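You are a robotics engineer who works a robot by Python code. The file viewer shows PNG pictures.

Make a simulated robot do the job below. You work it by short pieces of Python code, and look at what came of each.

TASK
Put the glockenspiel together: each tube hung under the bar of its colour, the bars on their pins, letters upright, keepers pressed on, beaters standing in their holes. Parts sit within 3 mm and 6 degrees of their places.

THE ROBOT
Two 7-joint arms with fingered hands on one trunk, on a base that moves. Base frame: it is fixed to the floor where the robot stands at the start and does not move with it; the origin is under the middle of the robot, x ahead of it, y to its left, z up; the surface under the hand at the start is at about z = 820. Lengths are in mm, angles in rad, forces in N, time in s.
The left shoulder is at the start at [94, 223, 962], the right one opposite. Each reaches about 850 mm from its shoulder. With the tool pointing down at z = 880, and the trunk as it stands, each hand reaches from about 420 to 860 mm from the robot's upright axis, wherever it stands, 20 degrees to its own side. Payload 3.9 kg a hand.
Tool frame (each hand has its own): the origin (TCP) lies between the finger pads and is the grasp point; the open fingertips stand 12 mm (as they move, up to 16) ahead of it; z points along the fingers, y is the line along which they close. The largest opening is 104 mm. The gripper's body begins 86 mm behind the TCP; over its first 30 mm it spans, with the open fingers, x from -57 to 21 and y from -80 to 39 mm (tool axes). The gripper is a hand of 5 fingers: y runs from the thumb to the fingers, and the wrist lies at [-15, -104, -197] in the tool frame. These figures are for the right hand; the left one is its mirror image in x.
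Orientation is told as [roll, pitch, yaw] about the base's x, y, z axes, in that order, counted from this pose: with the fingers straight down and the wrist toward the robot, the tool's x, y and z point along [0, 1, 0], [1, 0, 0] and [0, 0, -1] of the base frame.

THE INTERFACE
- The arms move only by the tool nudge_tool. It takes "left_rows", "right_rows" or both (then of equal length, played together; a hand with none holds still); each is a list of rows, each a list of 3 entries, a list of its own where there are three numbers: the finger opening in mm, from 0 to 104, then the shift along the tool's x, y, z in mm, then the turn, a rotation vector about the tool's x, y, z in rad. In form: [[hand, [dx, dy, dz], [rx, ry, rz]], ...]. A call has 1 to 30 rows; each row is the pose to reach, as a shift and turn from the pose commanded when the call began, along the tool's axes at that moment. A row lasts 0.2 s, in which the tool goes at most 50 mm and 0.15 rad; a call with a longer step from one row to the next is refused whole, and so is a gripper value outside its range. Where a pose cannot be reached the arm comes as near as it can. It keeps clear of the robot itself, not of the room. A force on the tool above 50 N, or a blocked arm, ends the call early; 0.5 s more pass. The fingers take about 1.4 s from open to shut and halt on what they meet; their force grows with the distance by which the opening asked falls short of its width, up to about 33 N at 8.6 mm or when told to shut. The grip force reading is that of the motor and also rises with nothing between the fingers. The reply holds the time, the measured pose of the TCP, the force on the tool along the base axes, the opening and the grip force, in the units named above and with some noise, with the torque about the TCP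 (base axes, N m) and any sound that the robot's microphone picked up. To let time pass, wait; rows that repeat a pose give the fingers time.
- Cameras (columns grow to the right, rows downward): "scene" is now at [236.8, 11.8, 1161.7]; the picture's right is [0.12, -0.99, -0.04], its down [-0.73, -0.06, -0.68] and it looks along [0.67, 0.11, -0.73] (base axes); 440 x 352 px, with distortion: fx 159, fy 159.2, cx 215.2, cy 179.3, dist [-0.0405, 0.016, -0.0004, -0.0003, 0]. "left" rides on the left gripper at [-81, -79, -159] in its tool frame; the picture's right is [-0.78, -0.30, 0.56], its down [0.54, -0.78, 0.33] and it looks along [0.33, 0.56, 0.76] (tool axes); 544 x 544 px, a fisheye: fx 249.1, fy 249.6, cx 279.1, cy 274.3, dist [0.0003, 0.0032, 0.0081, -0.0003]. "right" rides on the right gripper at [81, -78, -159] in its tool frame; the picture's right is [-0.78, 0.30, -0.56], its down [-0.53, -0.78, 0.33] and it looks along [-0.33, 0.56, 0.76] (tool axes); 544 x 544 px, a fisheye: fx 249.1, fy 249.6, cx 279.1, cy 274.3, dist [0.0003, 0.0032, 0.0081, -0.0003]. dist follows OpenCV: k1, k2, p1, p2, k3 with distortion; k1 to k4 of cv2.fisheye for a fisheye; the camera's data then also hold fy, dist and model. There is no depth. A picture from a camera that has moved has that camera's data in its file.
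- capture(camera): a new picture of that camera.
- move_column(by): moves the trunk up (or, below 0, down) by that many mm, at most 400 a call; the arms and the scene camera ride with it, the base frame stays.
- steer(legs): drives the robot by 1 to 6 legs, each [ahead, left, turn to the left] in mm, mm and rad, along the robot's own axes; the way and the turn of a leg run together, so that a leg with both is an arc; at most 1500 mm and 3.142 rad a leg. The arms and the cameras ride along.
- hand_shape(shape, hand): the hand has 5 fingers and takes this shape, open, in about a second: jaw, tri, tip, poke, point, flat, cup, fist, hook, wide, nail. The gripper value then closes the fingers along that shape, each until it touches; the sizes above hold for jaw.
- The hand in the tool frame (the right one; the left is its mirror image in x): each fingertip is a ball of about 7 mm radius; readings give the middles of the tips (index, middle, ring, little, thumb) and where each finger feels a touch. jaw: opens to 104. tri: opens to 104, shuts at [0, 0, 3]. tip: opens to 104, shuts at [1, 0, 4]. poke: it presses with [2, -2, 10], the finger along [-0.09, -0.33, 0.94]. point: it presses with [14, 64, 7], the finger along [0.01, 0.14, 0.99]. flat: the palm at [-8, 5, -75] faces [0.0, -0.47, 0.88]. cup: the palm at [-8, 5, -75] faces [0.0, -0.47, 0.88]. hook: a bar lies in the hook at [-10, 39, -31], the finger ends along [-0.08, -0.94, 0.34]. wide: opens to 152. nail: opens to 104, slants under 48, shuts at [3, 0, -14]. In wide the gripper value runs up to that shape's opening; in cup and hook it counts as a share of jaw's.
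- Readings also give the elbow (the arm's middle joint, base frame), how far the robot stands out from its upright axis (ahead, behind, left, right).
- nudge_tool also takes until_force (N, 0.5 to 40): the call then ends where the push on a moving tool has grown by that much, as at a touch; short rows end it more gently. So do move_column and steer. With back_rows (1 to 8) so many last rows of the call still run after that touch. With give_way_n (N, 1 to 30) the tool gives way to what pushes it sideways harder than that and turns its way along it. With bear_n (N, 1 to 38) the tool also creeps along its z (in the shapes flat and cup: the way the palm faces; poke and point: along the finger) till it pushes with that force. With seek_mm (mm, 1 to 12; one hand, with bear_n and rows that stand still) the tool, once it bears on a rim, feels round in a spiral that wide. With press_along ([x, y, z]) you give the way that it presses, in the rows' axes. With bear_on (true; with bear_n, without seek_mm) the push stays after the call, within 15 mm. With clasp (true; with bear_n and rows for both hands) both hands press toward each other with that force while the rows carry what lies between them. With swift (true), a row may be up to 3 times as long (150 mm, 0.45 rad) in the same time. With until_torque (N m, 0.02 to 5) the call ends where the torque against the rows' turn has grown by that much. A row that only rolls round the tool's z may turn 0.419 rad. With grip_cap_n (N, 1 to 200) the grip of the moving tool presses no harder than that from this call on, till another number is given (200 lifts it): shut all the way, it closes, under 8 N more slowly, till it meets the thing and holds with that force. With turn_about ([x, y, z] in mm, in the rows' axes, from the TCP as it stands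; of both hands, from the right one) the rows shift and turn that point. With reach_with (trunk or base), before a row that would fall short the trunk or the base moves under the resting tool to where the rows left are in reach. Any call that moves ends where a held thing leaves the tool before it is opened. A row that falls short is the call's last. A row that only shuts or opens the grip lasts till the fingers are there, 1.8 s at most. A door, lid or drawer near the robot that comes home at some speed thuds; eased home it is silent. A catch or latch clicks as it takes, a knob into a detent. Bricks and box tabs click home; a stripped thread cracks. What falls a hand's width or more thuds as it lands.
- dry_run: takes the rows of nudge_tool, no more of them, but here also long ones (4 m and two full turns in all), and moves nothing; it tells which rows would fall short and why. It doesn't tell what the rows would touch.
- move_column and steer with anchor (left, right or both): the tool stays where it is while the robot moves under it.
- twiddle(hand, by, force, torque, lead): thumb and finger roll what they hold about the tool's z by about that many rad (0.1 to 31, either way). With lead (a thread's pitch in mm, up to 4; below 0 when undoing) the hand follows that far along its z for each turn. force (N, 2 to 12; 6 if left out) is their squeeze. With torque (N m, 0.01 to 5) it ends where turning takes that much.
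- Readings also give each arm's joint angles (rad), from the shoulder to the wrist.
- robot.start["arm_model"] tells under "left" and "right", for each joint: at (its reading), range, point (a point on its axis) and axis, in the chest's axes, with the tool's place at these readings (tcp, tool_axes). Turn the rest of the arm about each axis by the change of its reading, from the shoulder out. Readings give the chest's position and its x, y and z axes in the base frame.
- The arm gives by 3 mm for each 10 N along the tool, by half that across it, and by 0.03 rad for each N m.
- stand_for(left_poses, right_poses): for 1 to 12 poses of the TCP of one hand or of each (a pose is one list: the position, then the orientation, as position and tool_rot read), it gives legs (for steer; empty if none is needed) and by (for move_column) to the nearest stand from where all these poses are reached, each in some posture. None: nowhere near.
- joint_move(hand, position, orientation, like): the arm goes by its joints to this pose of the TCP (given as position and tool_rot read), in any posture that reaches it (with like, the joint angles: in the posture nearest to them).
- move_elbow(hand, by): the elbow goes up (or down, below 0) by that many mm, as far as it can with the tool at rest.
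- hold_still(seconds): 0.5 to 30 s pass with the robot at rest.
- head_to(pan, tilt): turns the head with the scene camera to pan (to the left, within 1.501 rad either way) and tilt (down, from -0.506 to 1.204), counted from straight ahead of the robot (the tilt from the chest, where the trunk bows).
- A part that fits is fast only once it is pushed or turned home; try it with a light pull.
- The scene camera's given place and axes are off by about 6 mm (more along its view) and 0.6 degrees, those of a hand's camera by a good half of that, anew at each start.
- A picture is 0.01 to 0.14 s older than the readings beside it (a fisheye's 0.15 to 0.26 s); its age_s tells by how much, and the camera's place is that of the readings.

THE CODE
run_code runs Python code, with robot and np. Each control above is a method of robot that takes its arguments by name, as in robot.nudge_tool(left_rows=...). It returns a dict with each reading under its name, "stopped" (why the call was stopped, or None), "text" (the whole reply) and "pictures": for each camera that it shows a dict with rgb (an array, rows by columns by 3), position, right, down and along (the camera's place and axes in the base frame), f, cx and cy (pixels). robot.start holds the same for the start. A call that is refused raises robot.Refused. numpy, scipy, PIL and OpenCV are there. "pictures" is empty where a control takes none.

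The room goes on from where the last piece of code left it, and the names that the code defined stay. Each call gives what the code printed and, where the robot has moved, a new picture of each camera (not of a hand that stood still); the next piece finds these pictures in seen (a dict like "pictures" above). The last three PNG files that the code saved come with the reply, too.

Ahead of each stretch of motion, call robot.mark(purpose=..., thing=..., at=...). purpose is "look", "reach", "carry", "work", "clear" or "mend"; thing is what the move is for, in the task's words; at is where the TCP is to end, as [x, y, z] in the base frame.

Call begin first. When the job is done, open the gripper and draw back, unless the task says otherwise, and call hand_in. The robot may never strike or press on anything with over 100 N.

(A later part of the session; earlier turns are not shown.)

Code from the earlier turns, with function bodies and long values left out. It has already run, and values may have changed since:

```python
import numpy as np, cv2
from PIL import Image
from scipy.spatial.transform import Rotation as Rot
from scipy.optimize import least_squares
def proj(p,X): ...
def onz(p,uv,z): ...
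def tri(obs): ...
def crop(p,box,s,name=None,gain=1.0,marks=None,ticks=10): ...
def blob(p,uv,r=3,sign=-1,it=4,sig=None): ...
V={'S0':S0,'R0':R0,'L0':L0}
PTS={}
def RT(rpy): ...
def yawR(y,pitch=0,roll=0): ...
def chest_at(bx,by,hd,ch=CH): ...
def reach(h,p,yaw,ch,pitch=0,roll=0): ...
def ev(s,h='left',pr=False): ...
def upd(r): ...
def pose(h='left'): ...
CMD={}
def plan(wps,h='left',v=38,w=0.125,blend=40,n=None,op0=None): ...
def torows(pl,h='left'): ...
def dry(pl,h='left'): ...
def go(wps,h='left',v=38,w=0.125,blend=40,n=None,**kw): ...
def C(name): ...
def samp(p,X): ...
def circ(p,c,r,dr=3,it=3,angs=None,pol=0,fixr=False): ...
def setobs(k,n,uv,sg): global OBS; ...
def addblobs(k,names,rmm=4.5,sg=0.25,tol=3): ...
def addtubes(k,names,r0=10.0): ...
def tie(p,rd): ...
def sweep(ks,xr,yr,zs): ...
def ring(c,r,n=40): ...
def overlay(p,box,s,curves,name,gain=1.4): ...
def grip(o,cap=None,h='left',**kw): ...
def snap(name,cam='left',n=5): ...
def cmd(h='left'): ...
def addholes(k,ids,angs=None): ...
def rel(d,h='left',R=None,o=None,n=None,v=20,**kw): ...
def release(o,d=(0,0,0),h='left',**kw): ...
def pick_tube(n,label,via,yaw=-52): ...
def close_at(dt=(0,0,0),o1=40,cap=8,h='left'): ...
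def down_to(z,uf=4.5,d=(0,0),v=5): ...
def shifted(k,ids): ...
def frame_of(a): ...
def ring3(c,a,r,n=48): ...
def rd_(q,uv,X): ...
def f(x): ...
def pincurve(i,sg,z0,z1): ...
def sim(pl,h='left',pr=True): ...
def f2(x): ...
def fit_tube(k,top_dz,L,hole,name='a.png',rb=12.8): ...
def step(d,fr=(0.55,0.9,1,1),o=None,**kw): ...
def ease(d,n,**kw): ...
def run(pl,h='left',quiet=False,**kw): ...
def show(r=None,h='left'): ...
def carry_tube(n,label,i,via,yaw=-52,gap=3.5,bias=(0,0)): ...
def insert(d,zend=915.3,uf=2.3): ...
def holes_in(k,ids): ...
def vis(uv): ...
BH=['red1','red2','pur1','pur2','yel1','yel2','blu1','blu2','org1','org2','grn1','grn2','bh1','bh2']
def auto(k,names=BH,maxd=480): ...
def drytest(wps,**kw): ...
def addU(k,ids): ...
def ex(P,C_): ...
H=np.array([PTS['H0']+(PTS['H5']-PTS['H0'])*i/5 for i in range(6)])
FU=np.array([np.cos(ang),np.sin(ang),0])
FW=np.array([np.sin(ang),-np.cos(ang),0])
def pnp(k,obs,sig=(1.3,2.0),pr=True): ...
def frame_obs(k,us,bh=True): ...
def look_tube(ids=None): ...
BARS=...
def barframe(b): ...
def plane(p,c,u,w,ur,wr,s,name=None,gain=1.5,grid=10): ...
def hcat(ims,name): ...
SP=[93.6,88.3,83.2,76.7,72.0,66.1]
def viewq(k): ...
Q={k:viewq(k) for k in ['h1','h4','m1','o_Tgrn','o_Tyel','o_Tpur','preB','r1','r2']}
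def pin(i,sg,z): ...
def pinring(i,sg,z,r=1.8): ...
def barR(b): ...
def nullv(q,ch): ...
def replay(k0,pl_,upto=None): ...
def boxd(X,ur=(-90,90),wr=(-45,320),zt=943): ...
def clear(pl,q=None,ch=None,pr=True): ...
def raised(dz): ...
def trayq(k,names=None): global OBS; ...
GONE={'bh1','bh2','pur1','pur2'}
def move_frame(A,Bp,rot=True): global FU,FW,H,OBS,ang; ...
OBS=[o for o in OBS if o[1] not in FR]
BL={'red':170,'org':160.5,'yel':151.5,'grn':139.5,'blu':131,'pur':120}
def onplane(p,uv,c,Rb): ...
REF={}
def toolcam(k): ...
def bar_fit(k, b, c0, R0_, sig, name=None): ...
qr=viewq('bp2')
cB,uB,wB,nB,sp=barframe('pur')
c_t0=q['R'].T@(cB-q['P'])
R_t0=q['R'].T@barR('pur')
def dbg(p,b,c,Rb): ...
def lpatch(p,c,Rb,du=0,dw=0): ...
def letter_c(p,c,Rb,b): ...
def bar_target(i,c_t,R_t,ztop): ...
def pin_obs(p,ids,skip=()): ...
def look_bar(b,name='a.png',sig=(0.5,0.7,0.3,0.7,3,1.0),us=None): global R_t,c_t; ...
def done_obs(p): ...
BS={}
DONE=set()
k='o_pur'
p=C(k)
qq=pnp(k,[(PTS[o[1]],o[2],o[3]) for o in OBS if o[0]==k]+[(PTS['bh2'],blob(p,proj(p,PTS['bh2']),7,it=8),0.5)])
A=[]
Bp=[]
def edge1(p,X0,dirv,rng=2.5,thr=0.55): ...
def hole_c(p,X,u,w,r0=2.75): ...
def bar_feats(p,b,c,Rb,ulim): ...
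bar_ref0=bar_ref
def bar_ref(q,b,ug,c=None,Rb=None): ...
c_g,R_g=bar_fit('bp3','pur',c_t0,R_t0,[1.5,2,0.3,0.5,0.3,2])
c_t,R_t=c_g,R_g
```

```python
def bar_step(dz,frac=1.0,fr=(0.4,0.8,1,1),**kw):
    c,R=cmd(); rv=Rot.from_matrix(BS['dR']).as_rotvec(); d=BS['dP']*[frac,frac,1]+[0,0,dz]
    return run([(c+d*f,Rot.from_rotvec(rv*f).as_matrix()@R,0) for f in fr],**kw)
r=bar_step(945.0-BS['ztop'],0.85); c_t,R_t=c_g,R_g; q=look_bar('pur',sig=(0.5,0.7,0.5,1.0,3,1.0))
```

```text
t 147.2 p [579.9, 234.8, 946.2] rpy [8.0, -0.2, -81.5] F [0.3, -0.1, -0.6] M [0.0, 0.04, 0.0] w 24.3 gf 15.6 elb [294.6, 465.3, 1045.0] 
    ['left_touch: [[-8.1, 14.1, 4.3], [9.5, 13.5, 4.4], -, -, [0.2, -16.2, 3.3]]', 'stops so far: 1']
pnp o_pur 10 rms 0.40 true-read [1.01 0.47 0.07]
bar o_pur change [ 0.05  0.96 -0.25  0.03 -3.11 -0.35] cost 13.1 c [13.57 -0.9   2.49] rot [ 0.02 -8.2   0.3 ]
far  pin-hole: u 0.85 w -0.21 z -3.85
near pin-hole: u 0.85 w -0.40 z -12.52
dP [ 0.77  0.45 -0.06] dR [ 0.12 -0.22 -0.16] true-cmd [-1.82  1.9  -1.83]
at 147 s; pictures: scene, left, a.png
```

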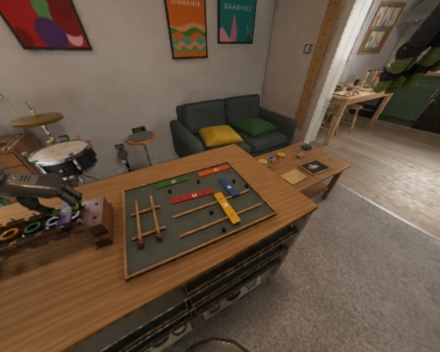

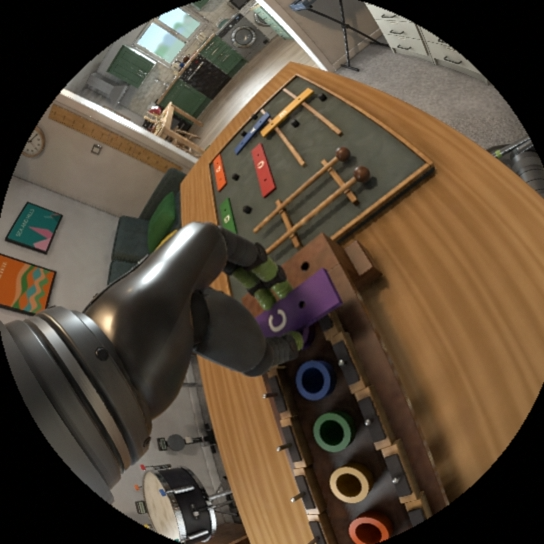

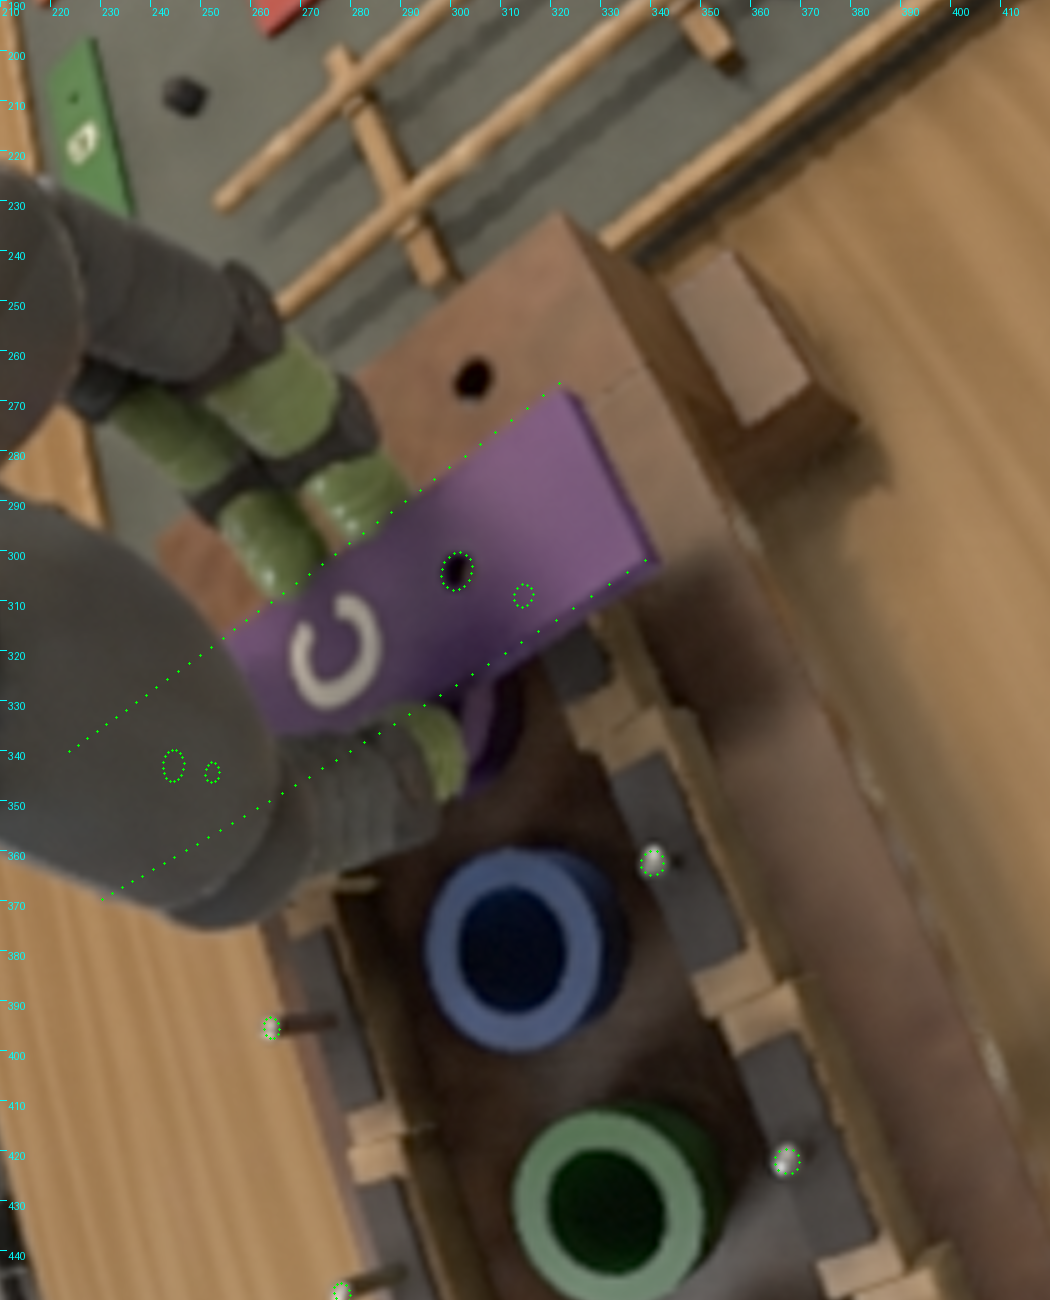

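```python
r=ease([0.7,0.5,-10],10,until_force=1.6); c_t,R_t=c_g,R_g; q=look_bar('pur',sig=(0.5,0.7,0.5,1.0,4,1.0))
```

```text
t 149.6 p [580.5, 234.7, 936.8] rpy [8.0, -0.2, -81.5] F [0.5, 0.6, -1.1] M [-0.02, -0.02, 0.03] w 24.0 gf 16.2 elb [294.0, 463.9, 1038.7] 
    ['left_touch: [[-8.9, 13.2, 4.1], [8.9, 14.9, 3.2], -, -, [0.6, -14.8, 3.7]]', 'stops so far: 1']
pnp o_pur 10 rms 0.28 true-read [1.44 0.6  0.32]
bar o_pur change [ 0.07  0.98 -0.46 -0.3  -2.99  0.26] cost 13.8 c [13.61 -0.75  2.26] rot [-0.29 -8.08  0.92]
far  pin-hole: u -0.20 w -0.83 z 4.91
near pin-hole: u -0.20 w -0.33 z -3.49
dP [-0.25  0.41 -0.01] dR [0.34 0.04 0.43] true-cmd [-1.49  1.42 -0.98]
at 150 s; pictures: scene, left, a.png
```

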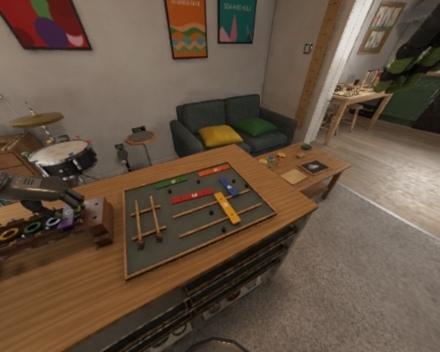

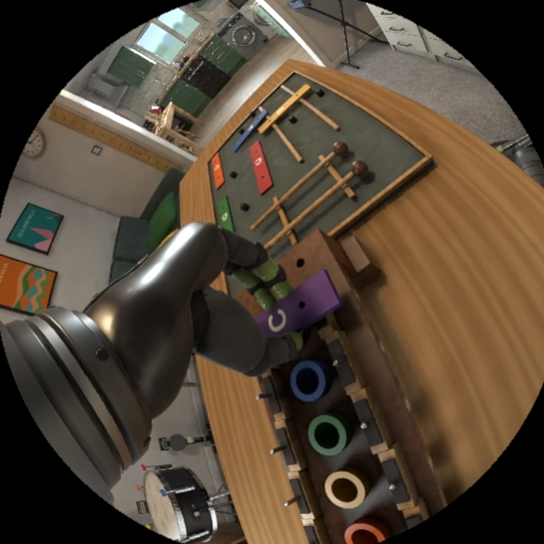

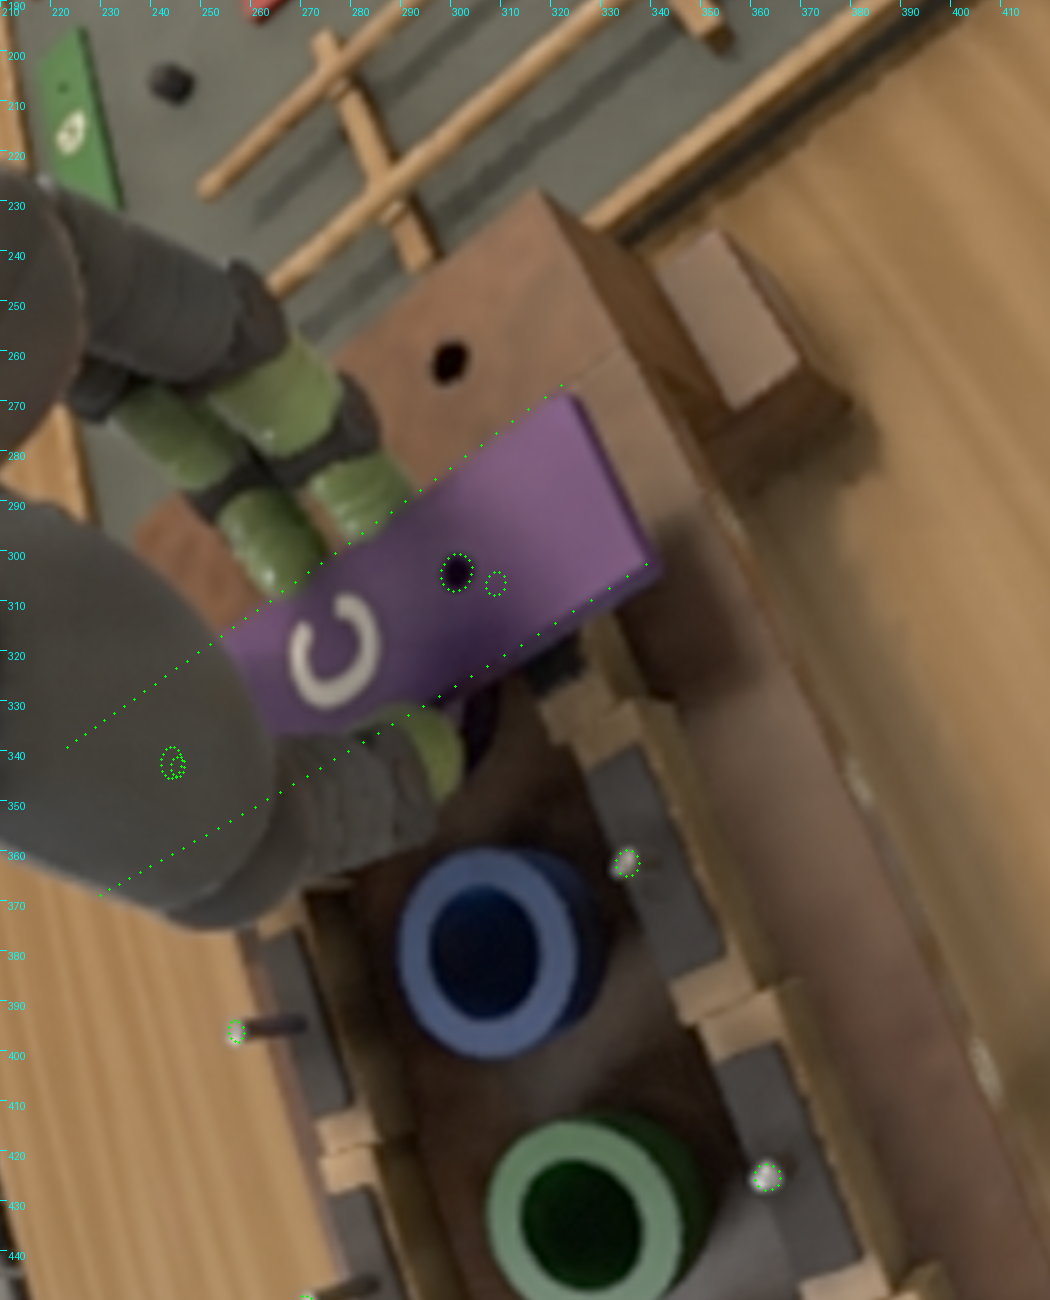

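```python
r=ease([-0.2,0.3,-11.5],9,until_force=1.8); c_t,R_t=c_g,R_g; q=look_bar('pur',sig=(0.5,0.7,0.5,1.0,5,1.0))
```

```text
t 152.0 p [581.4, 234.3, 927.7] rpy [8.0, -0.2, -81.5] F [0.0, -0.9, -0.4] M [0.01, 0.03, 0.03] w 24.0 gf 15.7 elb [290.2, 468.3, 1042.1] STOP: stopped in row 9 (left hand): the force on the tool changed by as much as was asked; the commanded pose now li
    ['left_touch: [[-8.7, 14.9, 3.6], [9.4, 15.3, 4.0], -, -, [-0.5, -14.8, 3.2]]', 'stops so far: 1']
pnp o_pur 10 rms 0.23 true-read [-0.16  0.92 -0.7 ]
bar o_pur change [-0.03  0.98 -0.31 -0.1  -3.92 -0.12] cost 22.0 c [13.5  -0.83  2.63] rot [-0.11 -9.01  0.53]
far  pin-hole: u 0.65 w -0.52 z 16.01
near pin-hole: u 0.63 w -0.45 z 6.44
dP [ 0.48  0.52 -0.25] dR [ 0.37 -0.98  0.06] true-cmd [-1.99  1.04 -0.7 ]
at 152 s; pictures: scene, left, a.png
```

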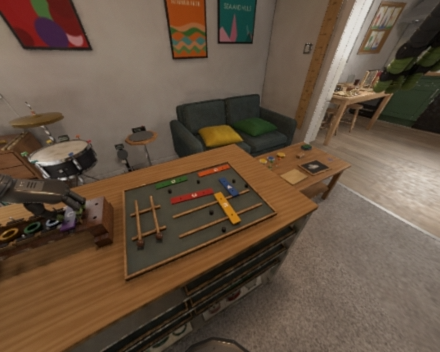

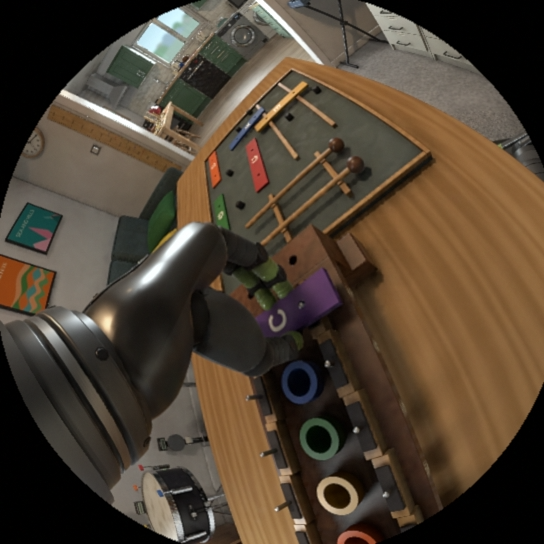

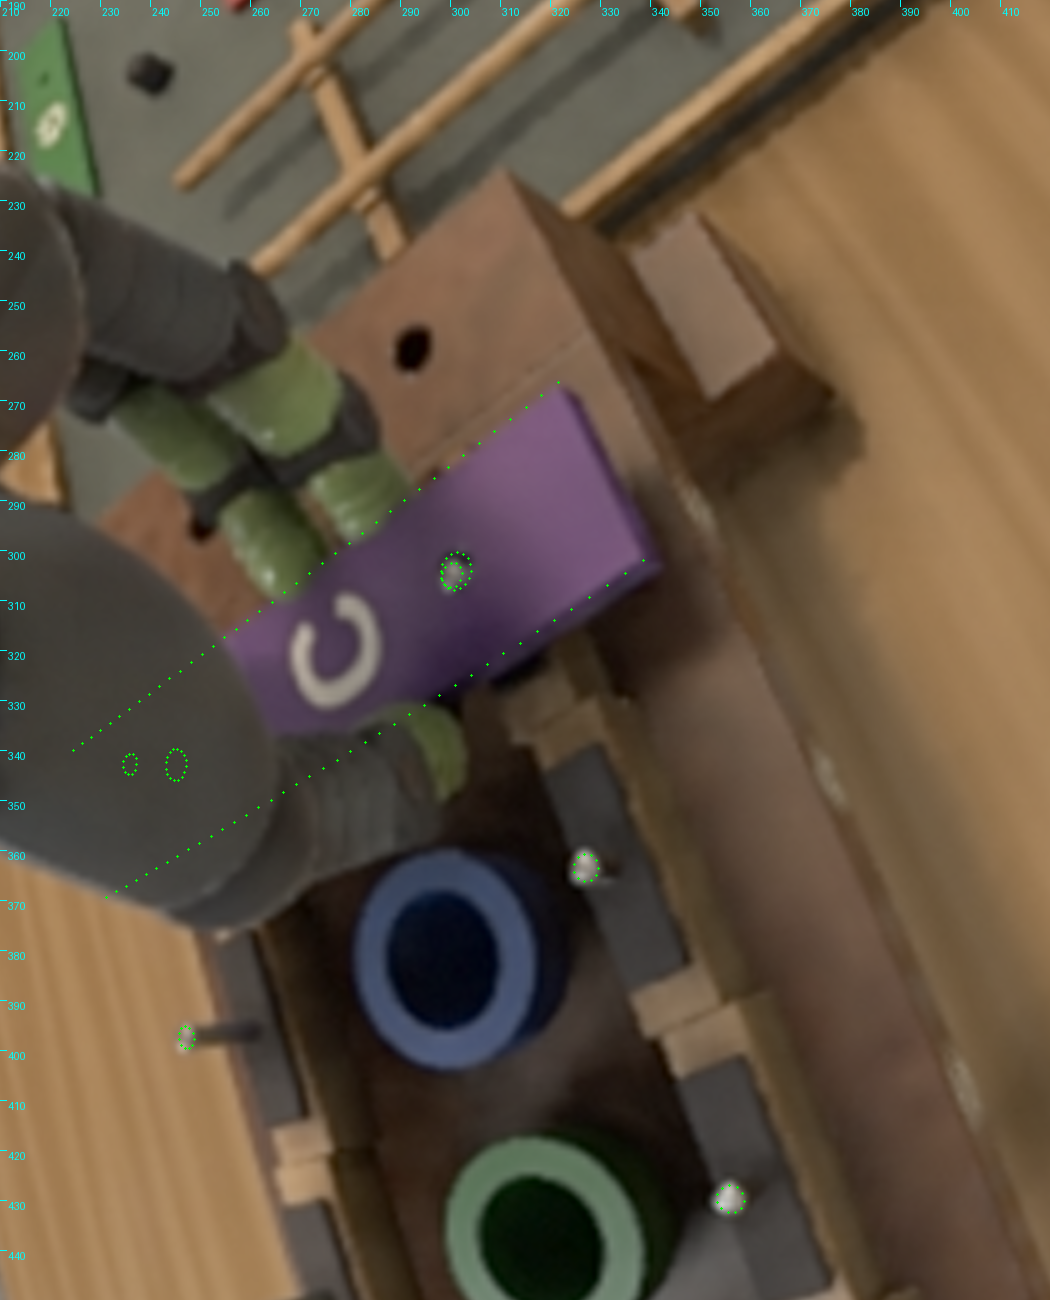

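```python
robot.mark(purpose='clear',thing='purple bar',at=[585,200,985])
grip(37); DONE.add(5); snap('rel_pur')
K0={'k1':(695,-39),'k2':(715,-163),'k3':(667,-311),'k4':(619,-343),'k5':(535,-167),'k6':(457,-184)}
Q['bp1']=viewq('bp1');Q['bp2']=viewq('bp2');Q['pre_Tgrn']=viewq('pre_Tgrn');Q['pre_Torg']=viewq('pre_Torg');Q['L0']=viewq('L0')
def silh(q,X,r):
    uv=proj(q,X); d=np.linalg.norm(X-q['position']); R_=r*q['f']/d
    u,v=uv
    for it in range(5):
        o=np.arange(-R_,R_+.01,0.25); U,V_=np.meshgrid(u+o,v+o); a=cv2.remap(q['rgb'].astype(np.float32),U.astype(np.float32),V_.astype(np.float32),cv2.INTER_CUBIC)
        g=a[...,1]; rr=np.hypot(U-u,V_-v); bg=np.median(g[(rr<R_)&(rr>0.85*R_)]); w=np.clip((0.88*bg-g)/(0.12*bg),0,1)*(rr<R_)
        u,v=(w*U).sum()/w.sum(),(w*V_).sum()/w.sum()
    return np.array([u,v])
for n,xy in K0.items():
    X=np.array([*xy,837.])
    for it in range(2):
        ob=[(Q[k],silh(Q[k],X,14)) for k in ['b1','B0','L1','L2b','bp1','pre_Tpur','pre_Torg','pre_Tyel','pre_Tgrn','L0'] if vis(proj(Q[k],X))]
        X,e=tri(ob); ob=[o for o,a in zip(ob,e) if np.abs(a).max()<max(1.0,1.5*np.median(np.abs(e).max(1)))]; X,e=tri(ob)
    PTS[n]=X; print(n,X,len(ob),np.abs(e).max())
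def kcurves(X,z0=830,z1=844,r=6.5): return [ring([X[0],X[1],z0],r,24),ring([X[0],X[1],z1],r,24)]
ims=[]
for k,n in [('bp2','k6'),('bp2','k5'),('pre_Torg','k5'),('pre_Tgrn','k2'),('pre_Tgrn','k3'),('pre_Tgrn','k4')]:
    uv=proj(Q[k],PTS[n]).round(); b=(uv[0]-17,uv[1]-17,uv[0]+17,uv[1]+17)
    a=overlay(Q[k],b,8,kcurves(PTS[n]),'c.png',1.8); b_=crop(Q[k],b,8,None,1.8,ticks=0); w=Image.new('RGB',(a.width,a.height*2)); w.paste(a,(0,0)); w.paste(b_,(0,a.height)); ims.append(w)
hcat(ims,'a.png'); crop(C('rel_pur'),(230,240,370,380),7,'c.png',1.4)
cB,uB,wB,nB,sp=barframe('blu'); print([(n,round((PTS[n]-cB)@uB),round((PTS[n]-cB)@wB)) for n in K0])
```

```text
t 153.6 p [581.3, 234.4, 927.9] rpy [8.0, -0.2, -81.5] F [0.2, -0.8, -0.8] M [0.02, -0.01, 0.01] w 37.2 gf 0.0 elb [290.2, 468.3, 1042.1] 
    ['left_mean force: [0.03, 0.05, -0.32]', 'stops so far: 1']
k1 [693.97 -40.31 835.63] 6 0.9
k2 [ 713.83 -164.22  836.09] 8 0.5
k3 [ 668.4  -312.9   834.89] 10 0.2
k4 [ 622.93 -353.67  834.34] 9 0.8
k5 [ 534.86 -169.68  834.66] 9 0.3
k6 [ 455.39 -186.43  835.55] 8 0.4
[('k1', 79, -228), ('k2', 84, -103), ('k3', 21, 39), ('k4', -29, 74), ('k5', -94, -119), ('k6', -175, -112)]
at 154 s; pictures: scene, left, a.png, c.png
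```

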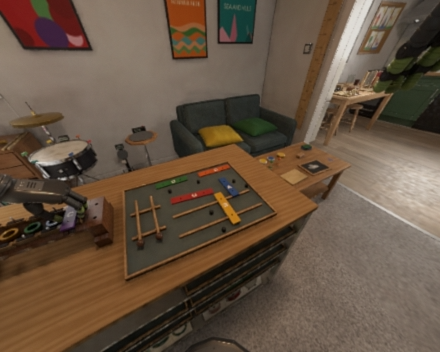

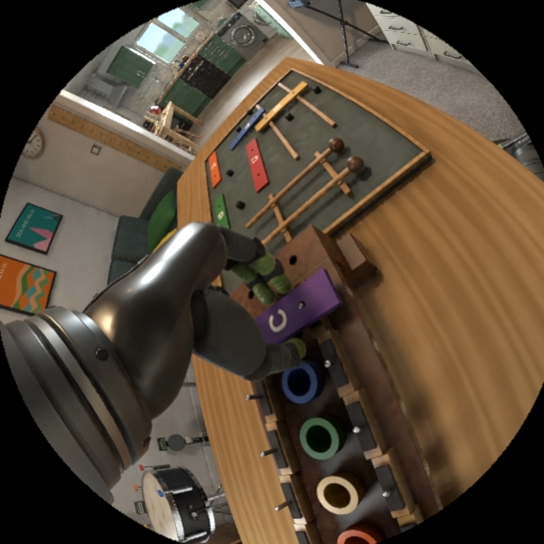

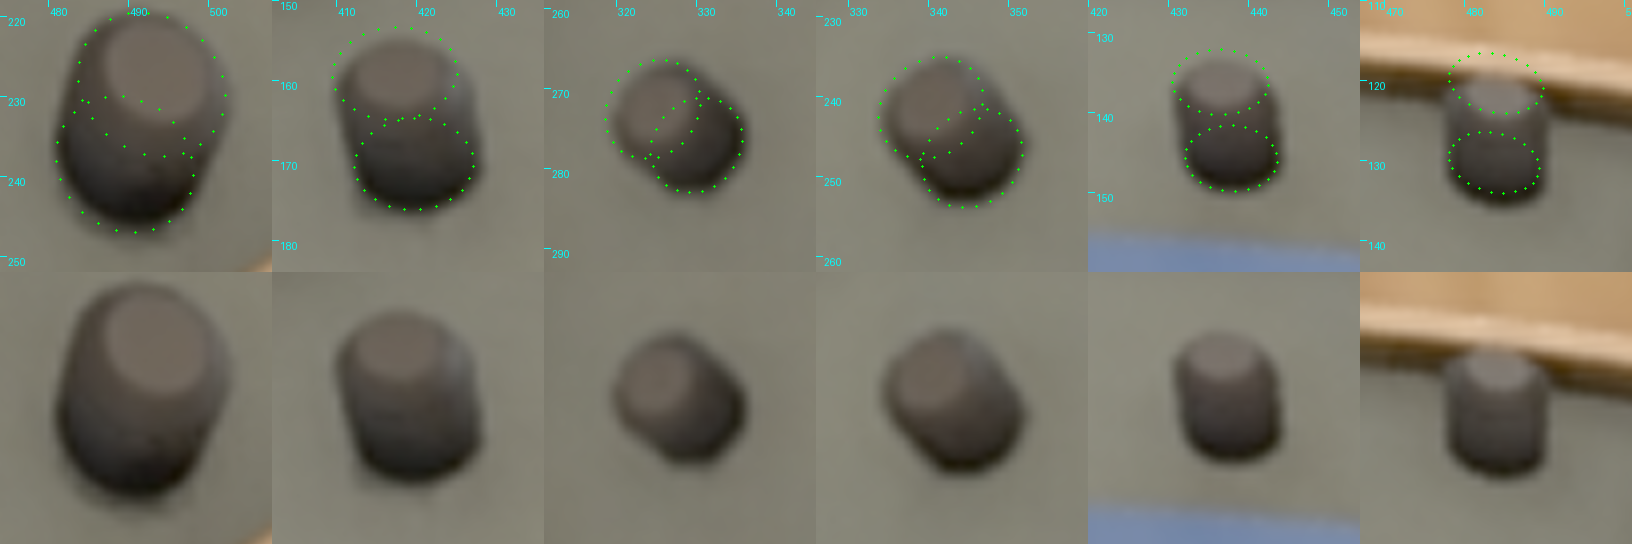

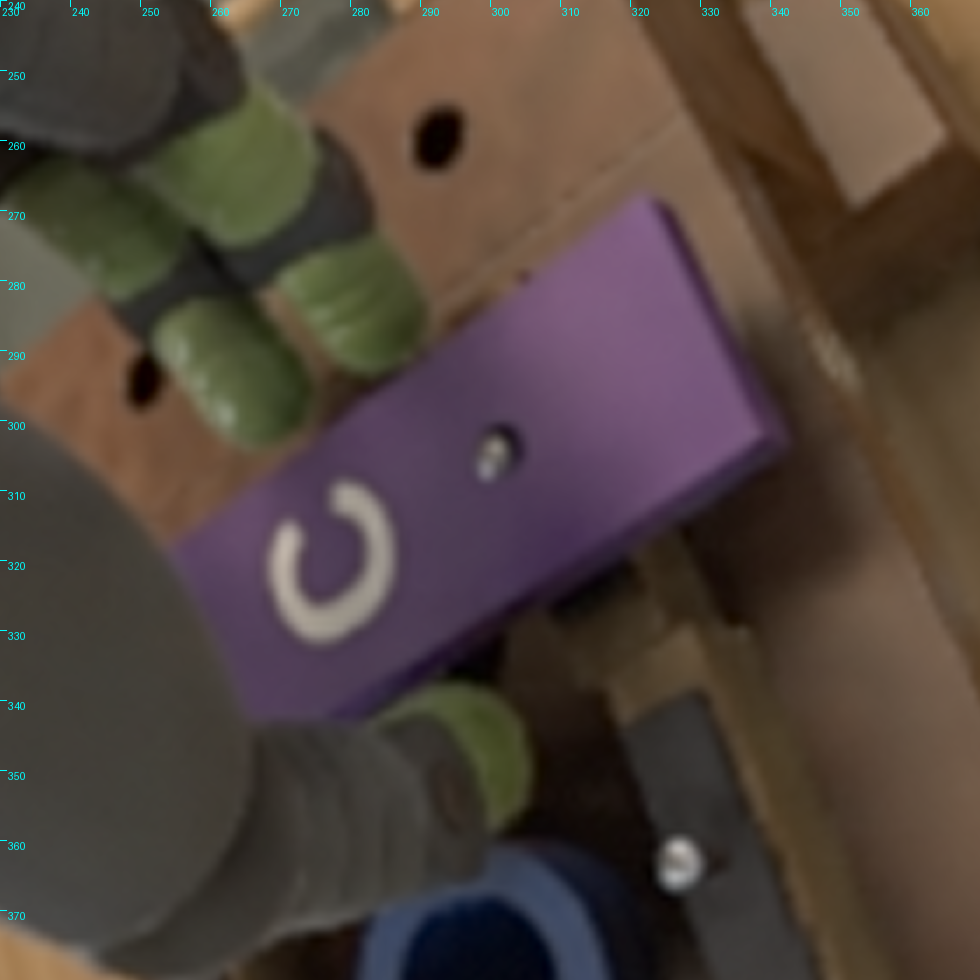

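```python
def to_bar(b,label,ug,zrel,via,R=None,op=41,hover=20):
    cB,uB,wB,nB,sp=barframe(b); R=barR(b) if R is None else R
    G=cB+ug*uB+[0,0,zrel]-R@[0,-0.3,0]; BG.update(b=b,G=G,R=R,ug=ug,op=op)
    pl=plan(via+[(G+[0,0,hover+40],R,op),(G+[0,0,hover+1],R,op)],blend=25,v=40)+[(G+[0,0,hover],R,op)]
    cl,e,_=clear(pl+[(G,R,op)]); d=dry(pl+[(G,R,op)]); print(len(pl))
    if cl>105 and 'every row' in d['text']:
        robot.mark(purpose='reach',thing=label,at=G.round().tolist())
        r=run(pl)
        if r['stopped']: return
        k='bh_'+b; snap(k); q=trayq(k); BG['q']=q; print('true-G',q['P']-G,'true-cmd',q['P']-cmd()[0],'rot',np.degrees(Rot.from_matrix(R@q['R'].T).as_rotvec()))
        crop(q,(200,200,440,420),5,'a.png',1.4,[proj(q,PTS[n]) for n in BARS[b][:2]])
BG={}
c,R=cmd()
to_bar('blu','blue bar',-2,2.3,[(c+[0,0,45],R,38),((615,80,975),yawR(-78),41)])
```

```text
elbow clearance (132, array([ 494.,   84., 1060.]), array([ 641., -277.,  843.])) min z 1045 ik err 0.0 end q [1.76, 0.26, -1.7, 0.89, 2.03, -0.93, -0.49] [ 494.   84. 1060.]
dry: every row is in reach
left fingertips at the last pose, as now bent (base frame): [[635.0, -303.0, 839.0], [653.0, -300.0, 838.0], [669.0, -264.0, 897.0], [680.0, -262.0, 902.0], [637.0, -249.0, 839.0]]
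18
t 158.2 p [641.3, -273.8, 862.9] rpy [-4.4, 0.2, -82.8] F [0.0, 0.0, 0.4] M [0.0, 0.01, -0.04] w 40.2 gf 0.1 elb [498.0, 94.2, 1074.8] 
    ['stops so far: 1']
pnp bh_blu 6 rms 0.24 true-read [-1.41 -0.21 -0.33]
true-G [-1.17  2.74 19.88] true-cmd [-1.17  2.74 -0.12] rot [-0.1  -0.03 -0.3 ]
at 158 s; pictures: scene, left, a.png
```

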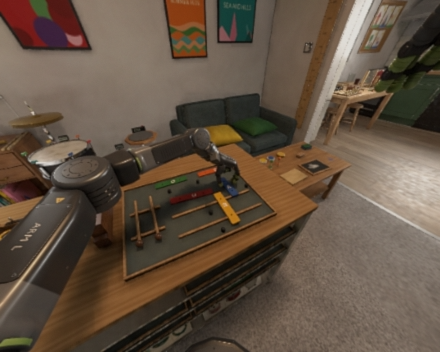

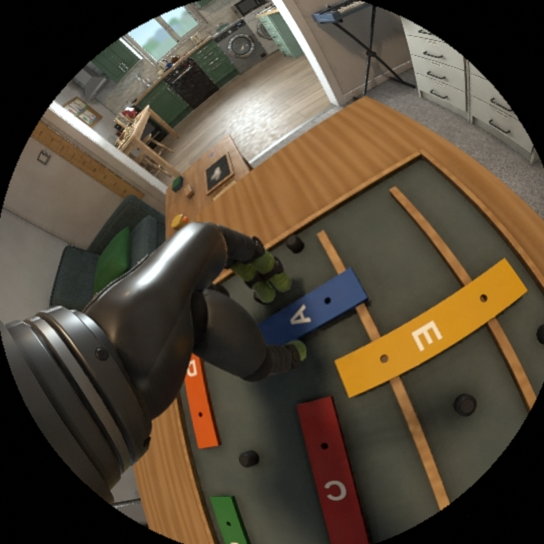

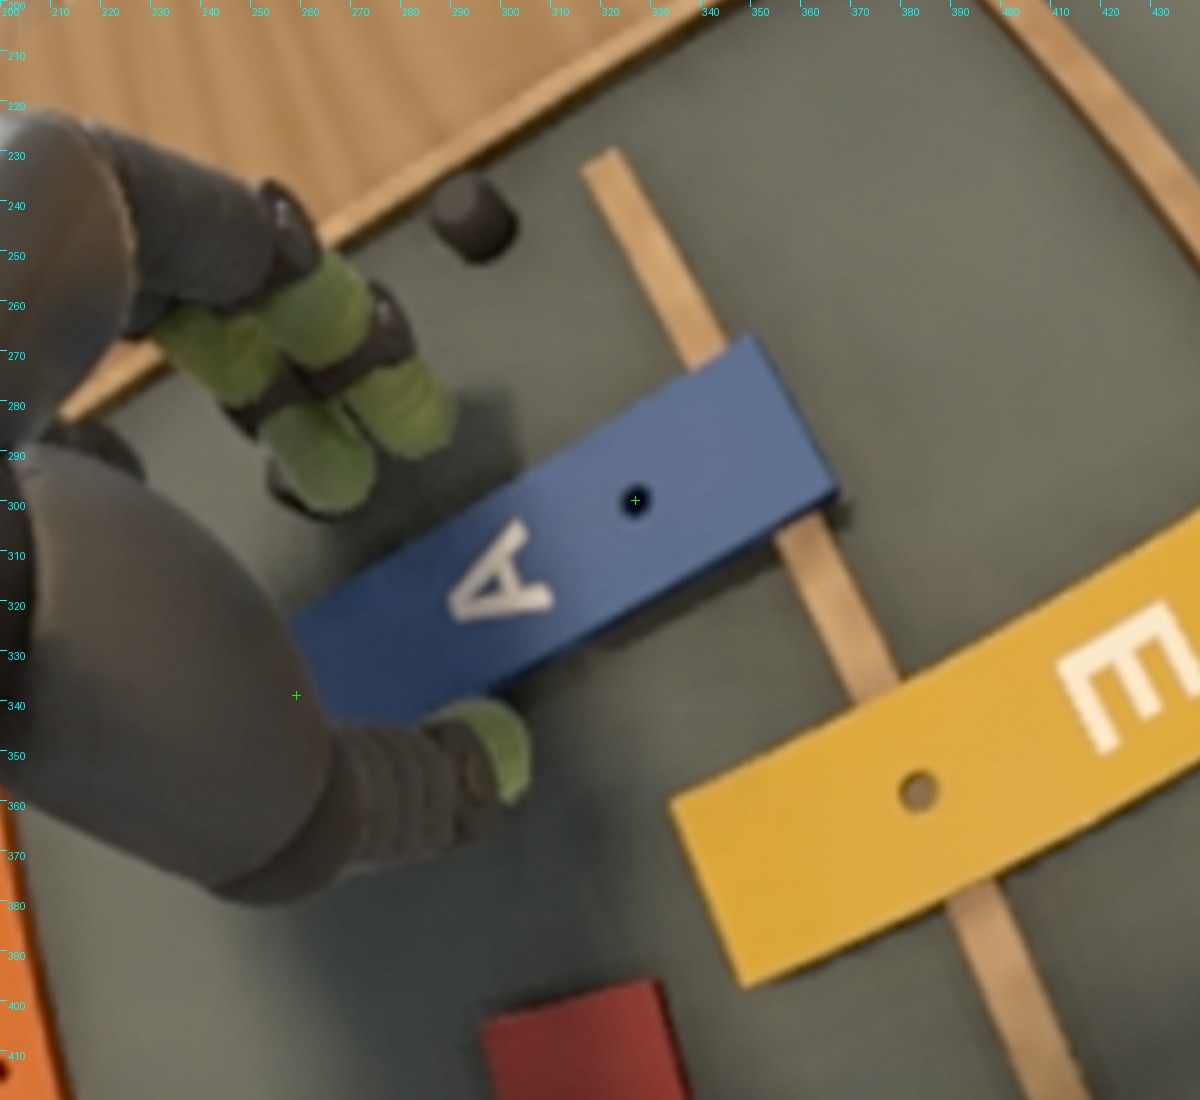

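```python
def down_bar(frac=0.75,uf=2.5,op=None):
    b=BG['b']; c,R=cmd(); d=BG['G']-BG['q']['P']; op=op or BG['op']-1
    r=run([(c+d*[frac*min(1,2*f),frac*min(1,2*f),f],R,op) for f in (0.18,0.42,0.66,0.84,0.95,1,1)],until_force=uf)
    k='bd_'+b; snap(k); q=trayq(k); BG['q']=q; print('true-G',q['R'].T@(q['P']-BG['G']))
    bar_ref(q,b,BG['ug']); return q
def grip_bar(cap=18,**kw):
    global c_t,R_t,c_g,R_g
    b=BG['b']; r=grip(0,cap,**kw); GONE.update(BARS[b][:2]); k='bg_'+b; snap(k); q=trayq(k)
    c0=q['R'].T@(barframe(b)[0]-q['P']); R0_=q['R'].T@barR(b); c_g,R_g=bar_fit(k,b,c0,R0_,[1.5,2,0.3,0.5,0.3,2]); c_t,R_t=c_g,R_g
    hcat([dbg(BG['q'],b,barframe(b)[0],barR(b)),dbg(toolcam(k),b,c_g,R_g)],'b.png')
q=down_bar()
if np.abs(q['R'].T@(q['P']-BG['G']))[1]<2: grip_bar()
```

```text
t 159.8 p [641.1, -278.6, 841.2] rpy [-4.4, 0.2, -82.8] F [-0.5, 0.4, 0.7] M [0.0, 0.01, 0.03] w 39.9 gf 0.0 elb [499.4, 84.3, 1057.0] 
    ['stops so far: 1']
pnp bd_blu 1 rms 0.05 true-read [0.37 1.94 2.13]
true-G [ 0.36 -0.04 -0.68]
{'hole': [-1.2, 0.3], 'let': [-0.0, 0.0]} [np.float64(-14.8), np.float64(-15.0), np.float64(-14.4), np.float64(-15.0), np.float64(-14.5), np.float64(-14.7), np.float64(-14.7), np.float64(-14.7), np.float64(-14.9), np.float64(-14.5), np.float64(-14.7), np.float64(-15.0)]
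{-1: np.float64(-14.699999999967428), 1: np.float64(14.900000000010074)} [np.float64(-65.9), np.float64(-66.1), np.float64(-65.9), np.float64(-66.1), np.float64(-66.1), np.float64(-65.9)]
t 161.0 p [641.3, -278.4, 841.0] rpy [-4.4, 0.2, -82.8] F [-1.0, -0.3, -0.9] M [0.01, 0.03, -0.03] w 24.4 gf 17.7 elb [499.4, 84.3, 1057.0] 
    ['left_mean force: [0.07, 0.12, 0.12]', 'left_touch: [[-8.0, 14.8, 4.3], [9.2, 14.1, 4.0], -, -, [0.2, -15.3, 2.8]]', 'stops so far: 1']
pnp bg_blu 3 rms 0.16 true-read [0.82 1.93 1.55]
bar bg_blu change [ 1.04 -1.97 -0.25 -0.06 -0.03 -0.01] cost 4.4 c [ 2.13 -2.1   1.99] rot [-0.22 -0.03  0.33]
at 161 s; pictures: scene, left, b.png
```

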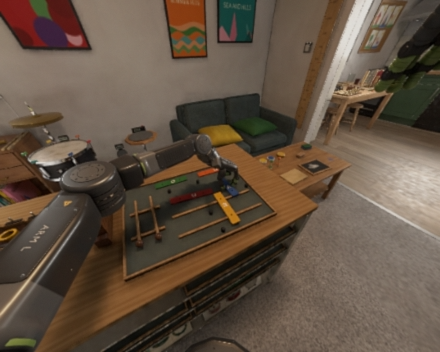

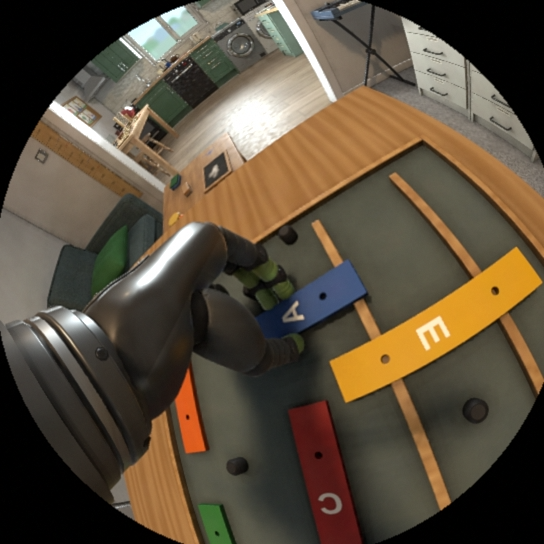

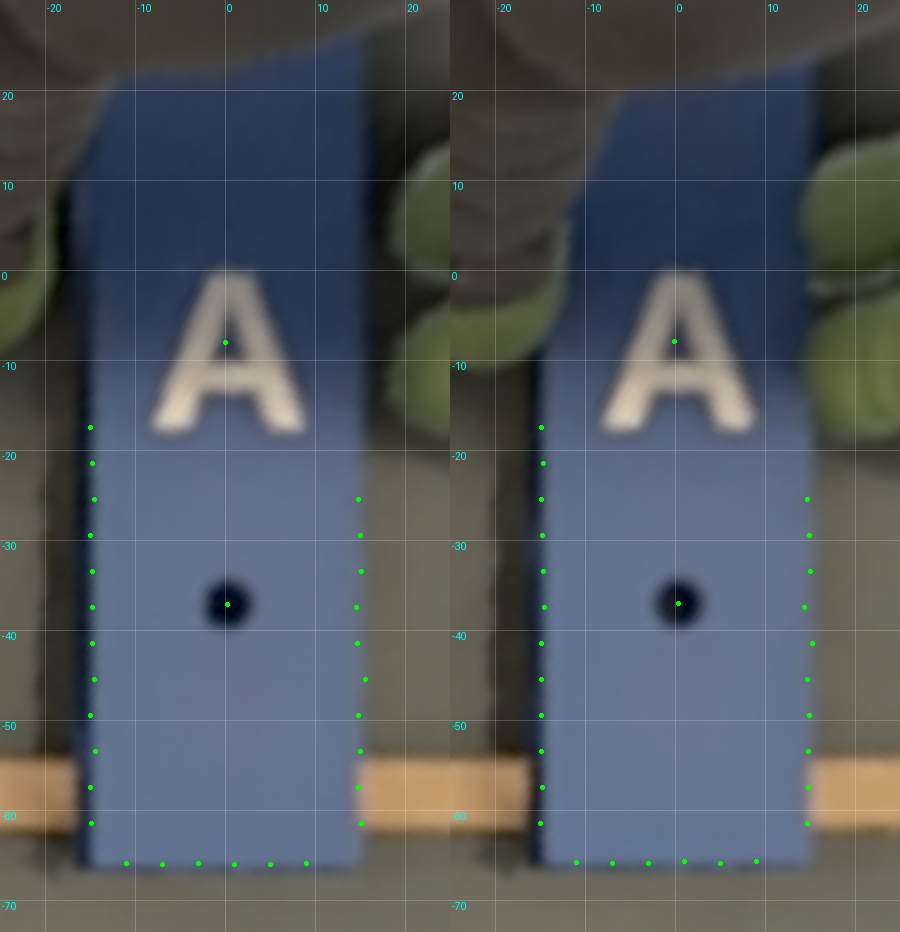

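```python
bar_ref1=bar_ref
def bar_ref(q,b,ug):
    c=barframe(b)[0]; Rb=barR(b); X0=c-Rb[:,0]*SP[BARS[b][2]]/2; X,rr=hole_c(q,X0,Rb[:,0],Rb[:,1]); print('hole shift',Rb.T@(X-X0),rr)
    bar_ref1(q,b,ug,c+X-X0,Rb)
def trayq(k,names=None):
    names=names or [n for n in BH if n not in GONE]; p=C(k); q=p
    for tol in (5.5,2.5):
        ob=[]
        for n in names:
            uv=proj(q,PTS[n]); d=np.linalg.norm(PTS[n]-q['position'])
            if not vis(uv) or d>480 or (q['position'][2]-PTS[n][2])/d<0.4: continue
            r=max(2.5,(6.5 if tol>3 else 4.8)*q['f']/d); u2=blob(q,uv,r,it=8); g=q['rgb'].max(2).astype(np.float32)
            cval=cv2.getRectSubPix(g,(1,1),tuple(map(float,u2)))[0,0]; rg=np.array([cv2.getRectSubPix(g,(1,1),(float(u2[0]+r*np.cos(a)),float(u2[1]+r*np.sin(a))))[0,0] for a in np.linspace(0,6.28,12)])
            if np.linalg.norm(u2-uv)<tol and cval<0.8*rg.min(): ob.append((PTS[n],u2,0.25))
        if not ob: q=dict(p); q['P'],q['R']=np.array(V[k]['read']['left_position']),RT(V[k]['read']['left_tool_rot']); print('no features'); return q
        q=pnp(k,ob,pr=tol<3)
    return q
GONE-={'blu1','blu2'}; qd=trayq('bd_blu'); GONE|={'blu1','blu2'}; bar_ref(qd,'blu',-2)
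c_g,R_g=bar_fit('bg_blu','blu',qd['R'].T@(barframe('blu')[0]-qd['P']),qd['R'].T@barR('blu'),[1.5,2,0.3,0.5,0.3,2]); c_t,R_t=c_g,R_g
def done_obs(p):
    ob=[]
    for i in DONE:
        for sg,z,du,dw in [(-1,927.3,0.25,0.28),(1,935.7,0.4,0)]:
            X=pin(i,sg,z)+du*FU+dw*FW; uv=proj(p,X); d=np.linalg.norm(X-p['position'])
            if not vis(uv) or d>300 or i in KEPT and sg>0: continue
            if CUR.get('b') and abs(onplane(toolcam('o_'+CUR['b']),uv,c_t,R_t)[1])<20: continue
            u2=blob(p,uv,3.5*p['f']/d,sign=1,it=6); g=cv2.getRectSubPix(p['rgb'].astype(np.float32),(1,1),tuple(map(float,u2)))[0,0]
            if np.linalg.norm(u2-uv)<2 and g.min()>85 and g.min()>0.7*g.max(): ob.append((X,u2,0.4))
    return ob
KEPT=set();CUR={}
def carry_bar(b,label,via,ztop=947.5,bias=(1.2,-1.6,0.8),lift=60,v=38):
    global c_t,R_t
    i=BARS[b][2]; CUR['b']=b; Pt,Rt=bar_target(i,c_t,R_t,ztop); Pt=Pt+bias; c,R=cmd()
    pl=[(c+[0,0,2.5],R,0),(c+[0,0,9],R,0)]; keep=CMD['left']; CMD['left']=(pl[-1][0],R)
    pl+=plan(([(c+[0,0,lift],R,0)] if lift else [])+via+[(Pt*[1,1,0]+[0,0,975],Rt,0),(Pt+[0,0,1.5],Rt,0)],blend=22,v=v,w=0.12)+[(Pt+[0,0,0.2],Rt,0),(Pt,Rt,0)]; CMD['left']=keep
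    print(len(pl)); cl,e,_=clear(pl); d=dry(pl)
    if cl>105 and 'every row' in d['text']:
        robot.mark(purpose='carry',thing=label,at=bar_target(i,c_t,R_t,926)[0].round().tolist())
        r=run(pl)
        if not r['stopped']: return look_bar(b,sig=(0.5,0.7,0.5,1.0,3,1.0))
carry_bar('blu','blue bar',[((615,70,975),yawR(-80),0)])
```

```text
pnp bd_blu 6 rms 0.30 true-read [1.48 2.53 1.99]
hole shift [-0.02 -0.05  0.  ] 2.680967363200896
{'hole': [0.0, 0.0], 'let': [-0.0, 0.0]} [np.float64(-15.3), np.float64(-15.3), np.float64(-15.2), np.float64(-15.3), np.float64(-15.3), np.float64(-15.2), np.float64(-15.0), np.float64(-15.0), np.float64(-15.2), np.float64(-15.3), np.float64(-15.0), np.float64(-15.3)]
{-1: np.float64(-15.249999999959677), 1: np.float64(14.600000000012184)} [np.float64(-64.8), np.float64(-65.0), np.float64(-64.7), np.float64(-65.1), np.float64(-64.8), np.float64(-64.6)]
bar bg_blu change [ 0.89 -1.41  0.15  0.01  0.03 -0.12] cost 4.0 c [ 1.51 -1.21  3.07] rot [-0.08  0.01  0.18]
23
elbow clearance (131, array([ 497.,   84., 1059.]), array([ 642., -279.,  845.])) min z 1052 ik err 0.0 end q [2.11, 1.65, -1.62, 1.54, 2.1, -1.58, -1.01] [ 311.  459. 1052.]
dry: every row is in reach
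left fingertips at the last pose, as now bent (base frame): [[581.0, 263.0, 946.0], [598.0, 265.0, 946.0], [610.0, 293.0, 1008.0], [620.0, 296.0, 1014.0], [583.0, 303.0, 947.0]]
t 166.6 p [586.5, 282.1, 950.1] rpy [-0.1, -0.1, -81.6] F [0.1, -0.6, 0.2] M [0.02, 0.0, 0.01] w 22.6 gf 17.7 elb [307.8, 461.9, 1050.0] 
    ['left_touch: [[-8.3, 14.5, 3.1], [9.9, 14.4, 4.1], -, -, [1.2, -15.7, 3.0]]', 'stops so far: 1']
pnp o_blu 11 rms 0.26 true-read [ 0.27  1.65 -0.76]
bar o_blu change [ 0.84  0.92 -0.15  0.61  0.02 -0.83] cost 7.2 c [ 2.34 -0.3   2.91] rot [ 0.53  0.04 -0.65]
far  pin-hole: u -0.17 w -0.01 z -4.66
near pin-hole: u -0.18 w -1.25 z -13.19
dP [-0.29  0.7  -0.  ] dR [-0.4  -0.16 -0.99] true-cmd [-1.86  1.75 -2.03]
at 167 s; pictures: scene, left, a.png
```

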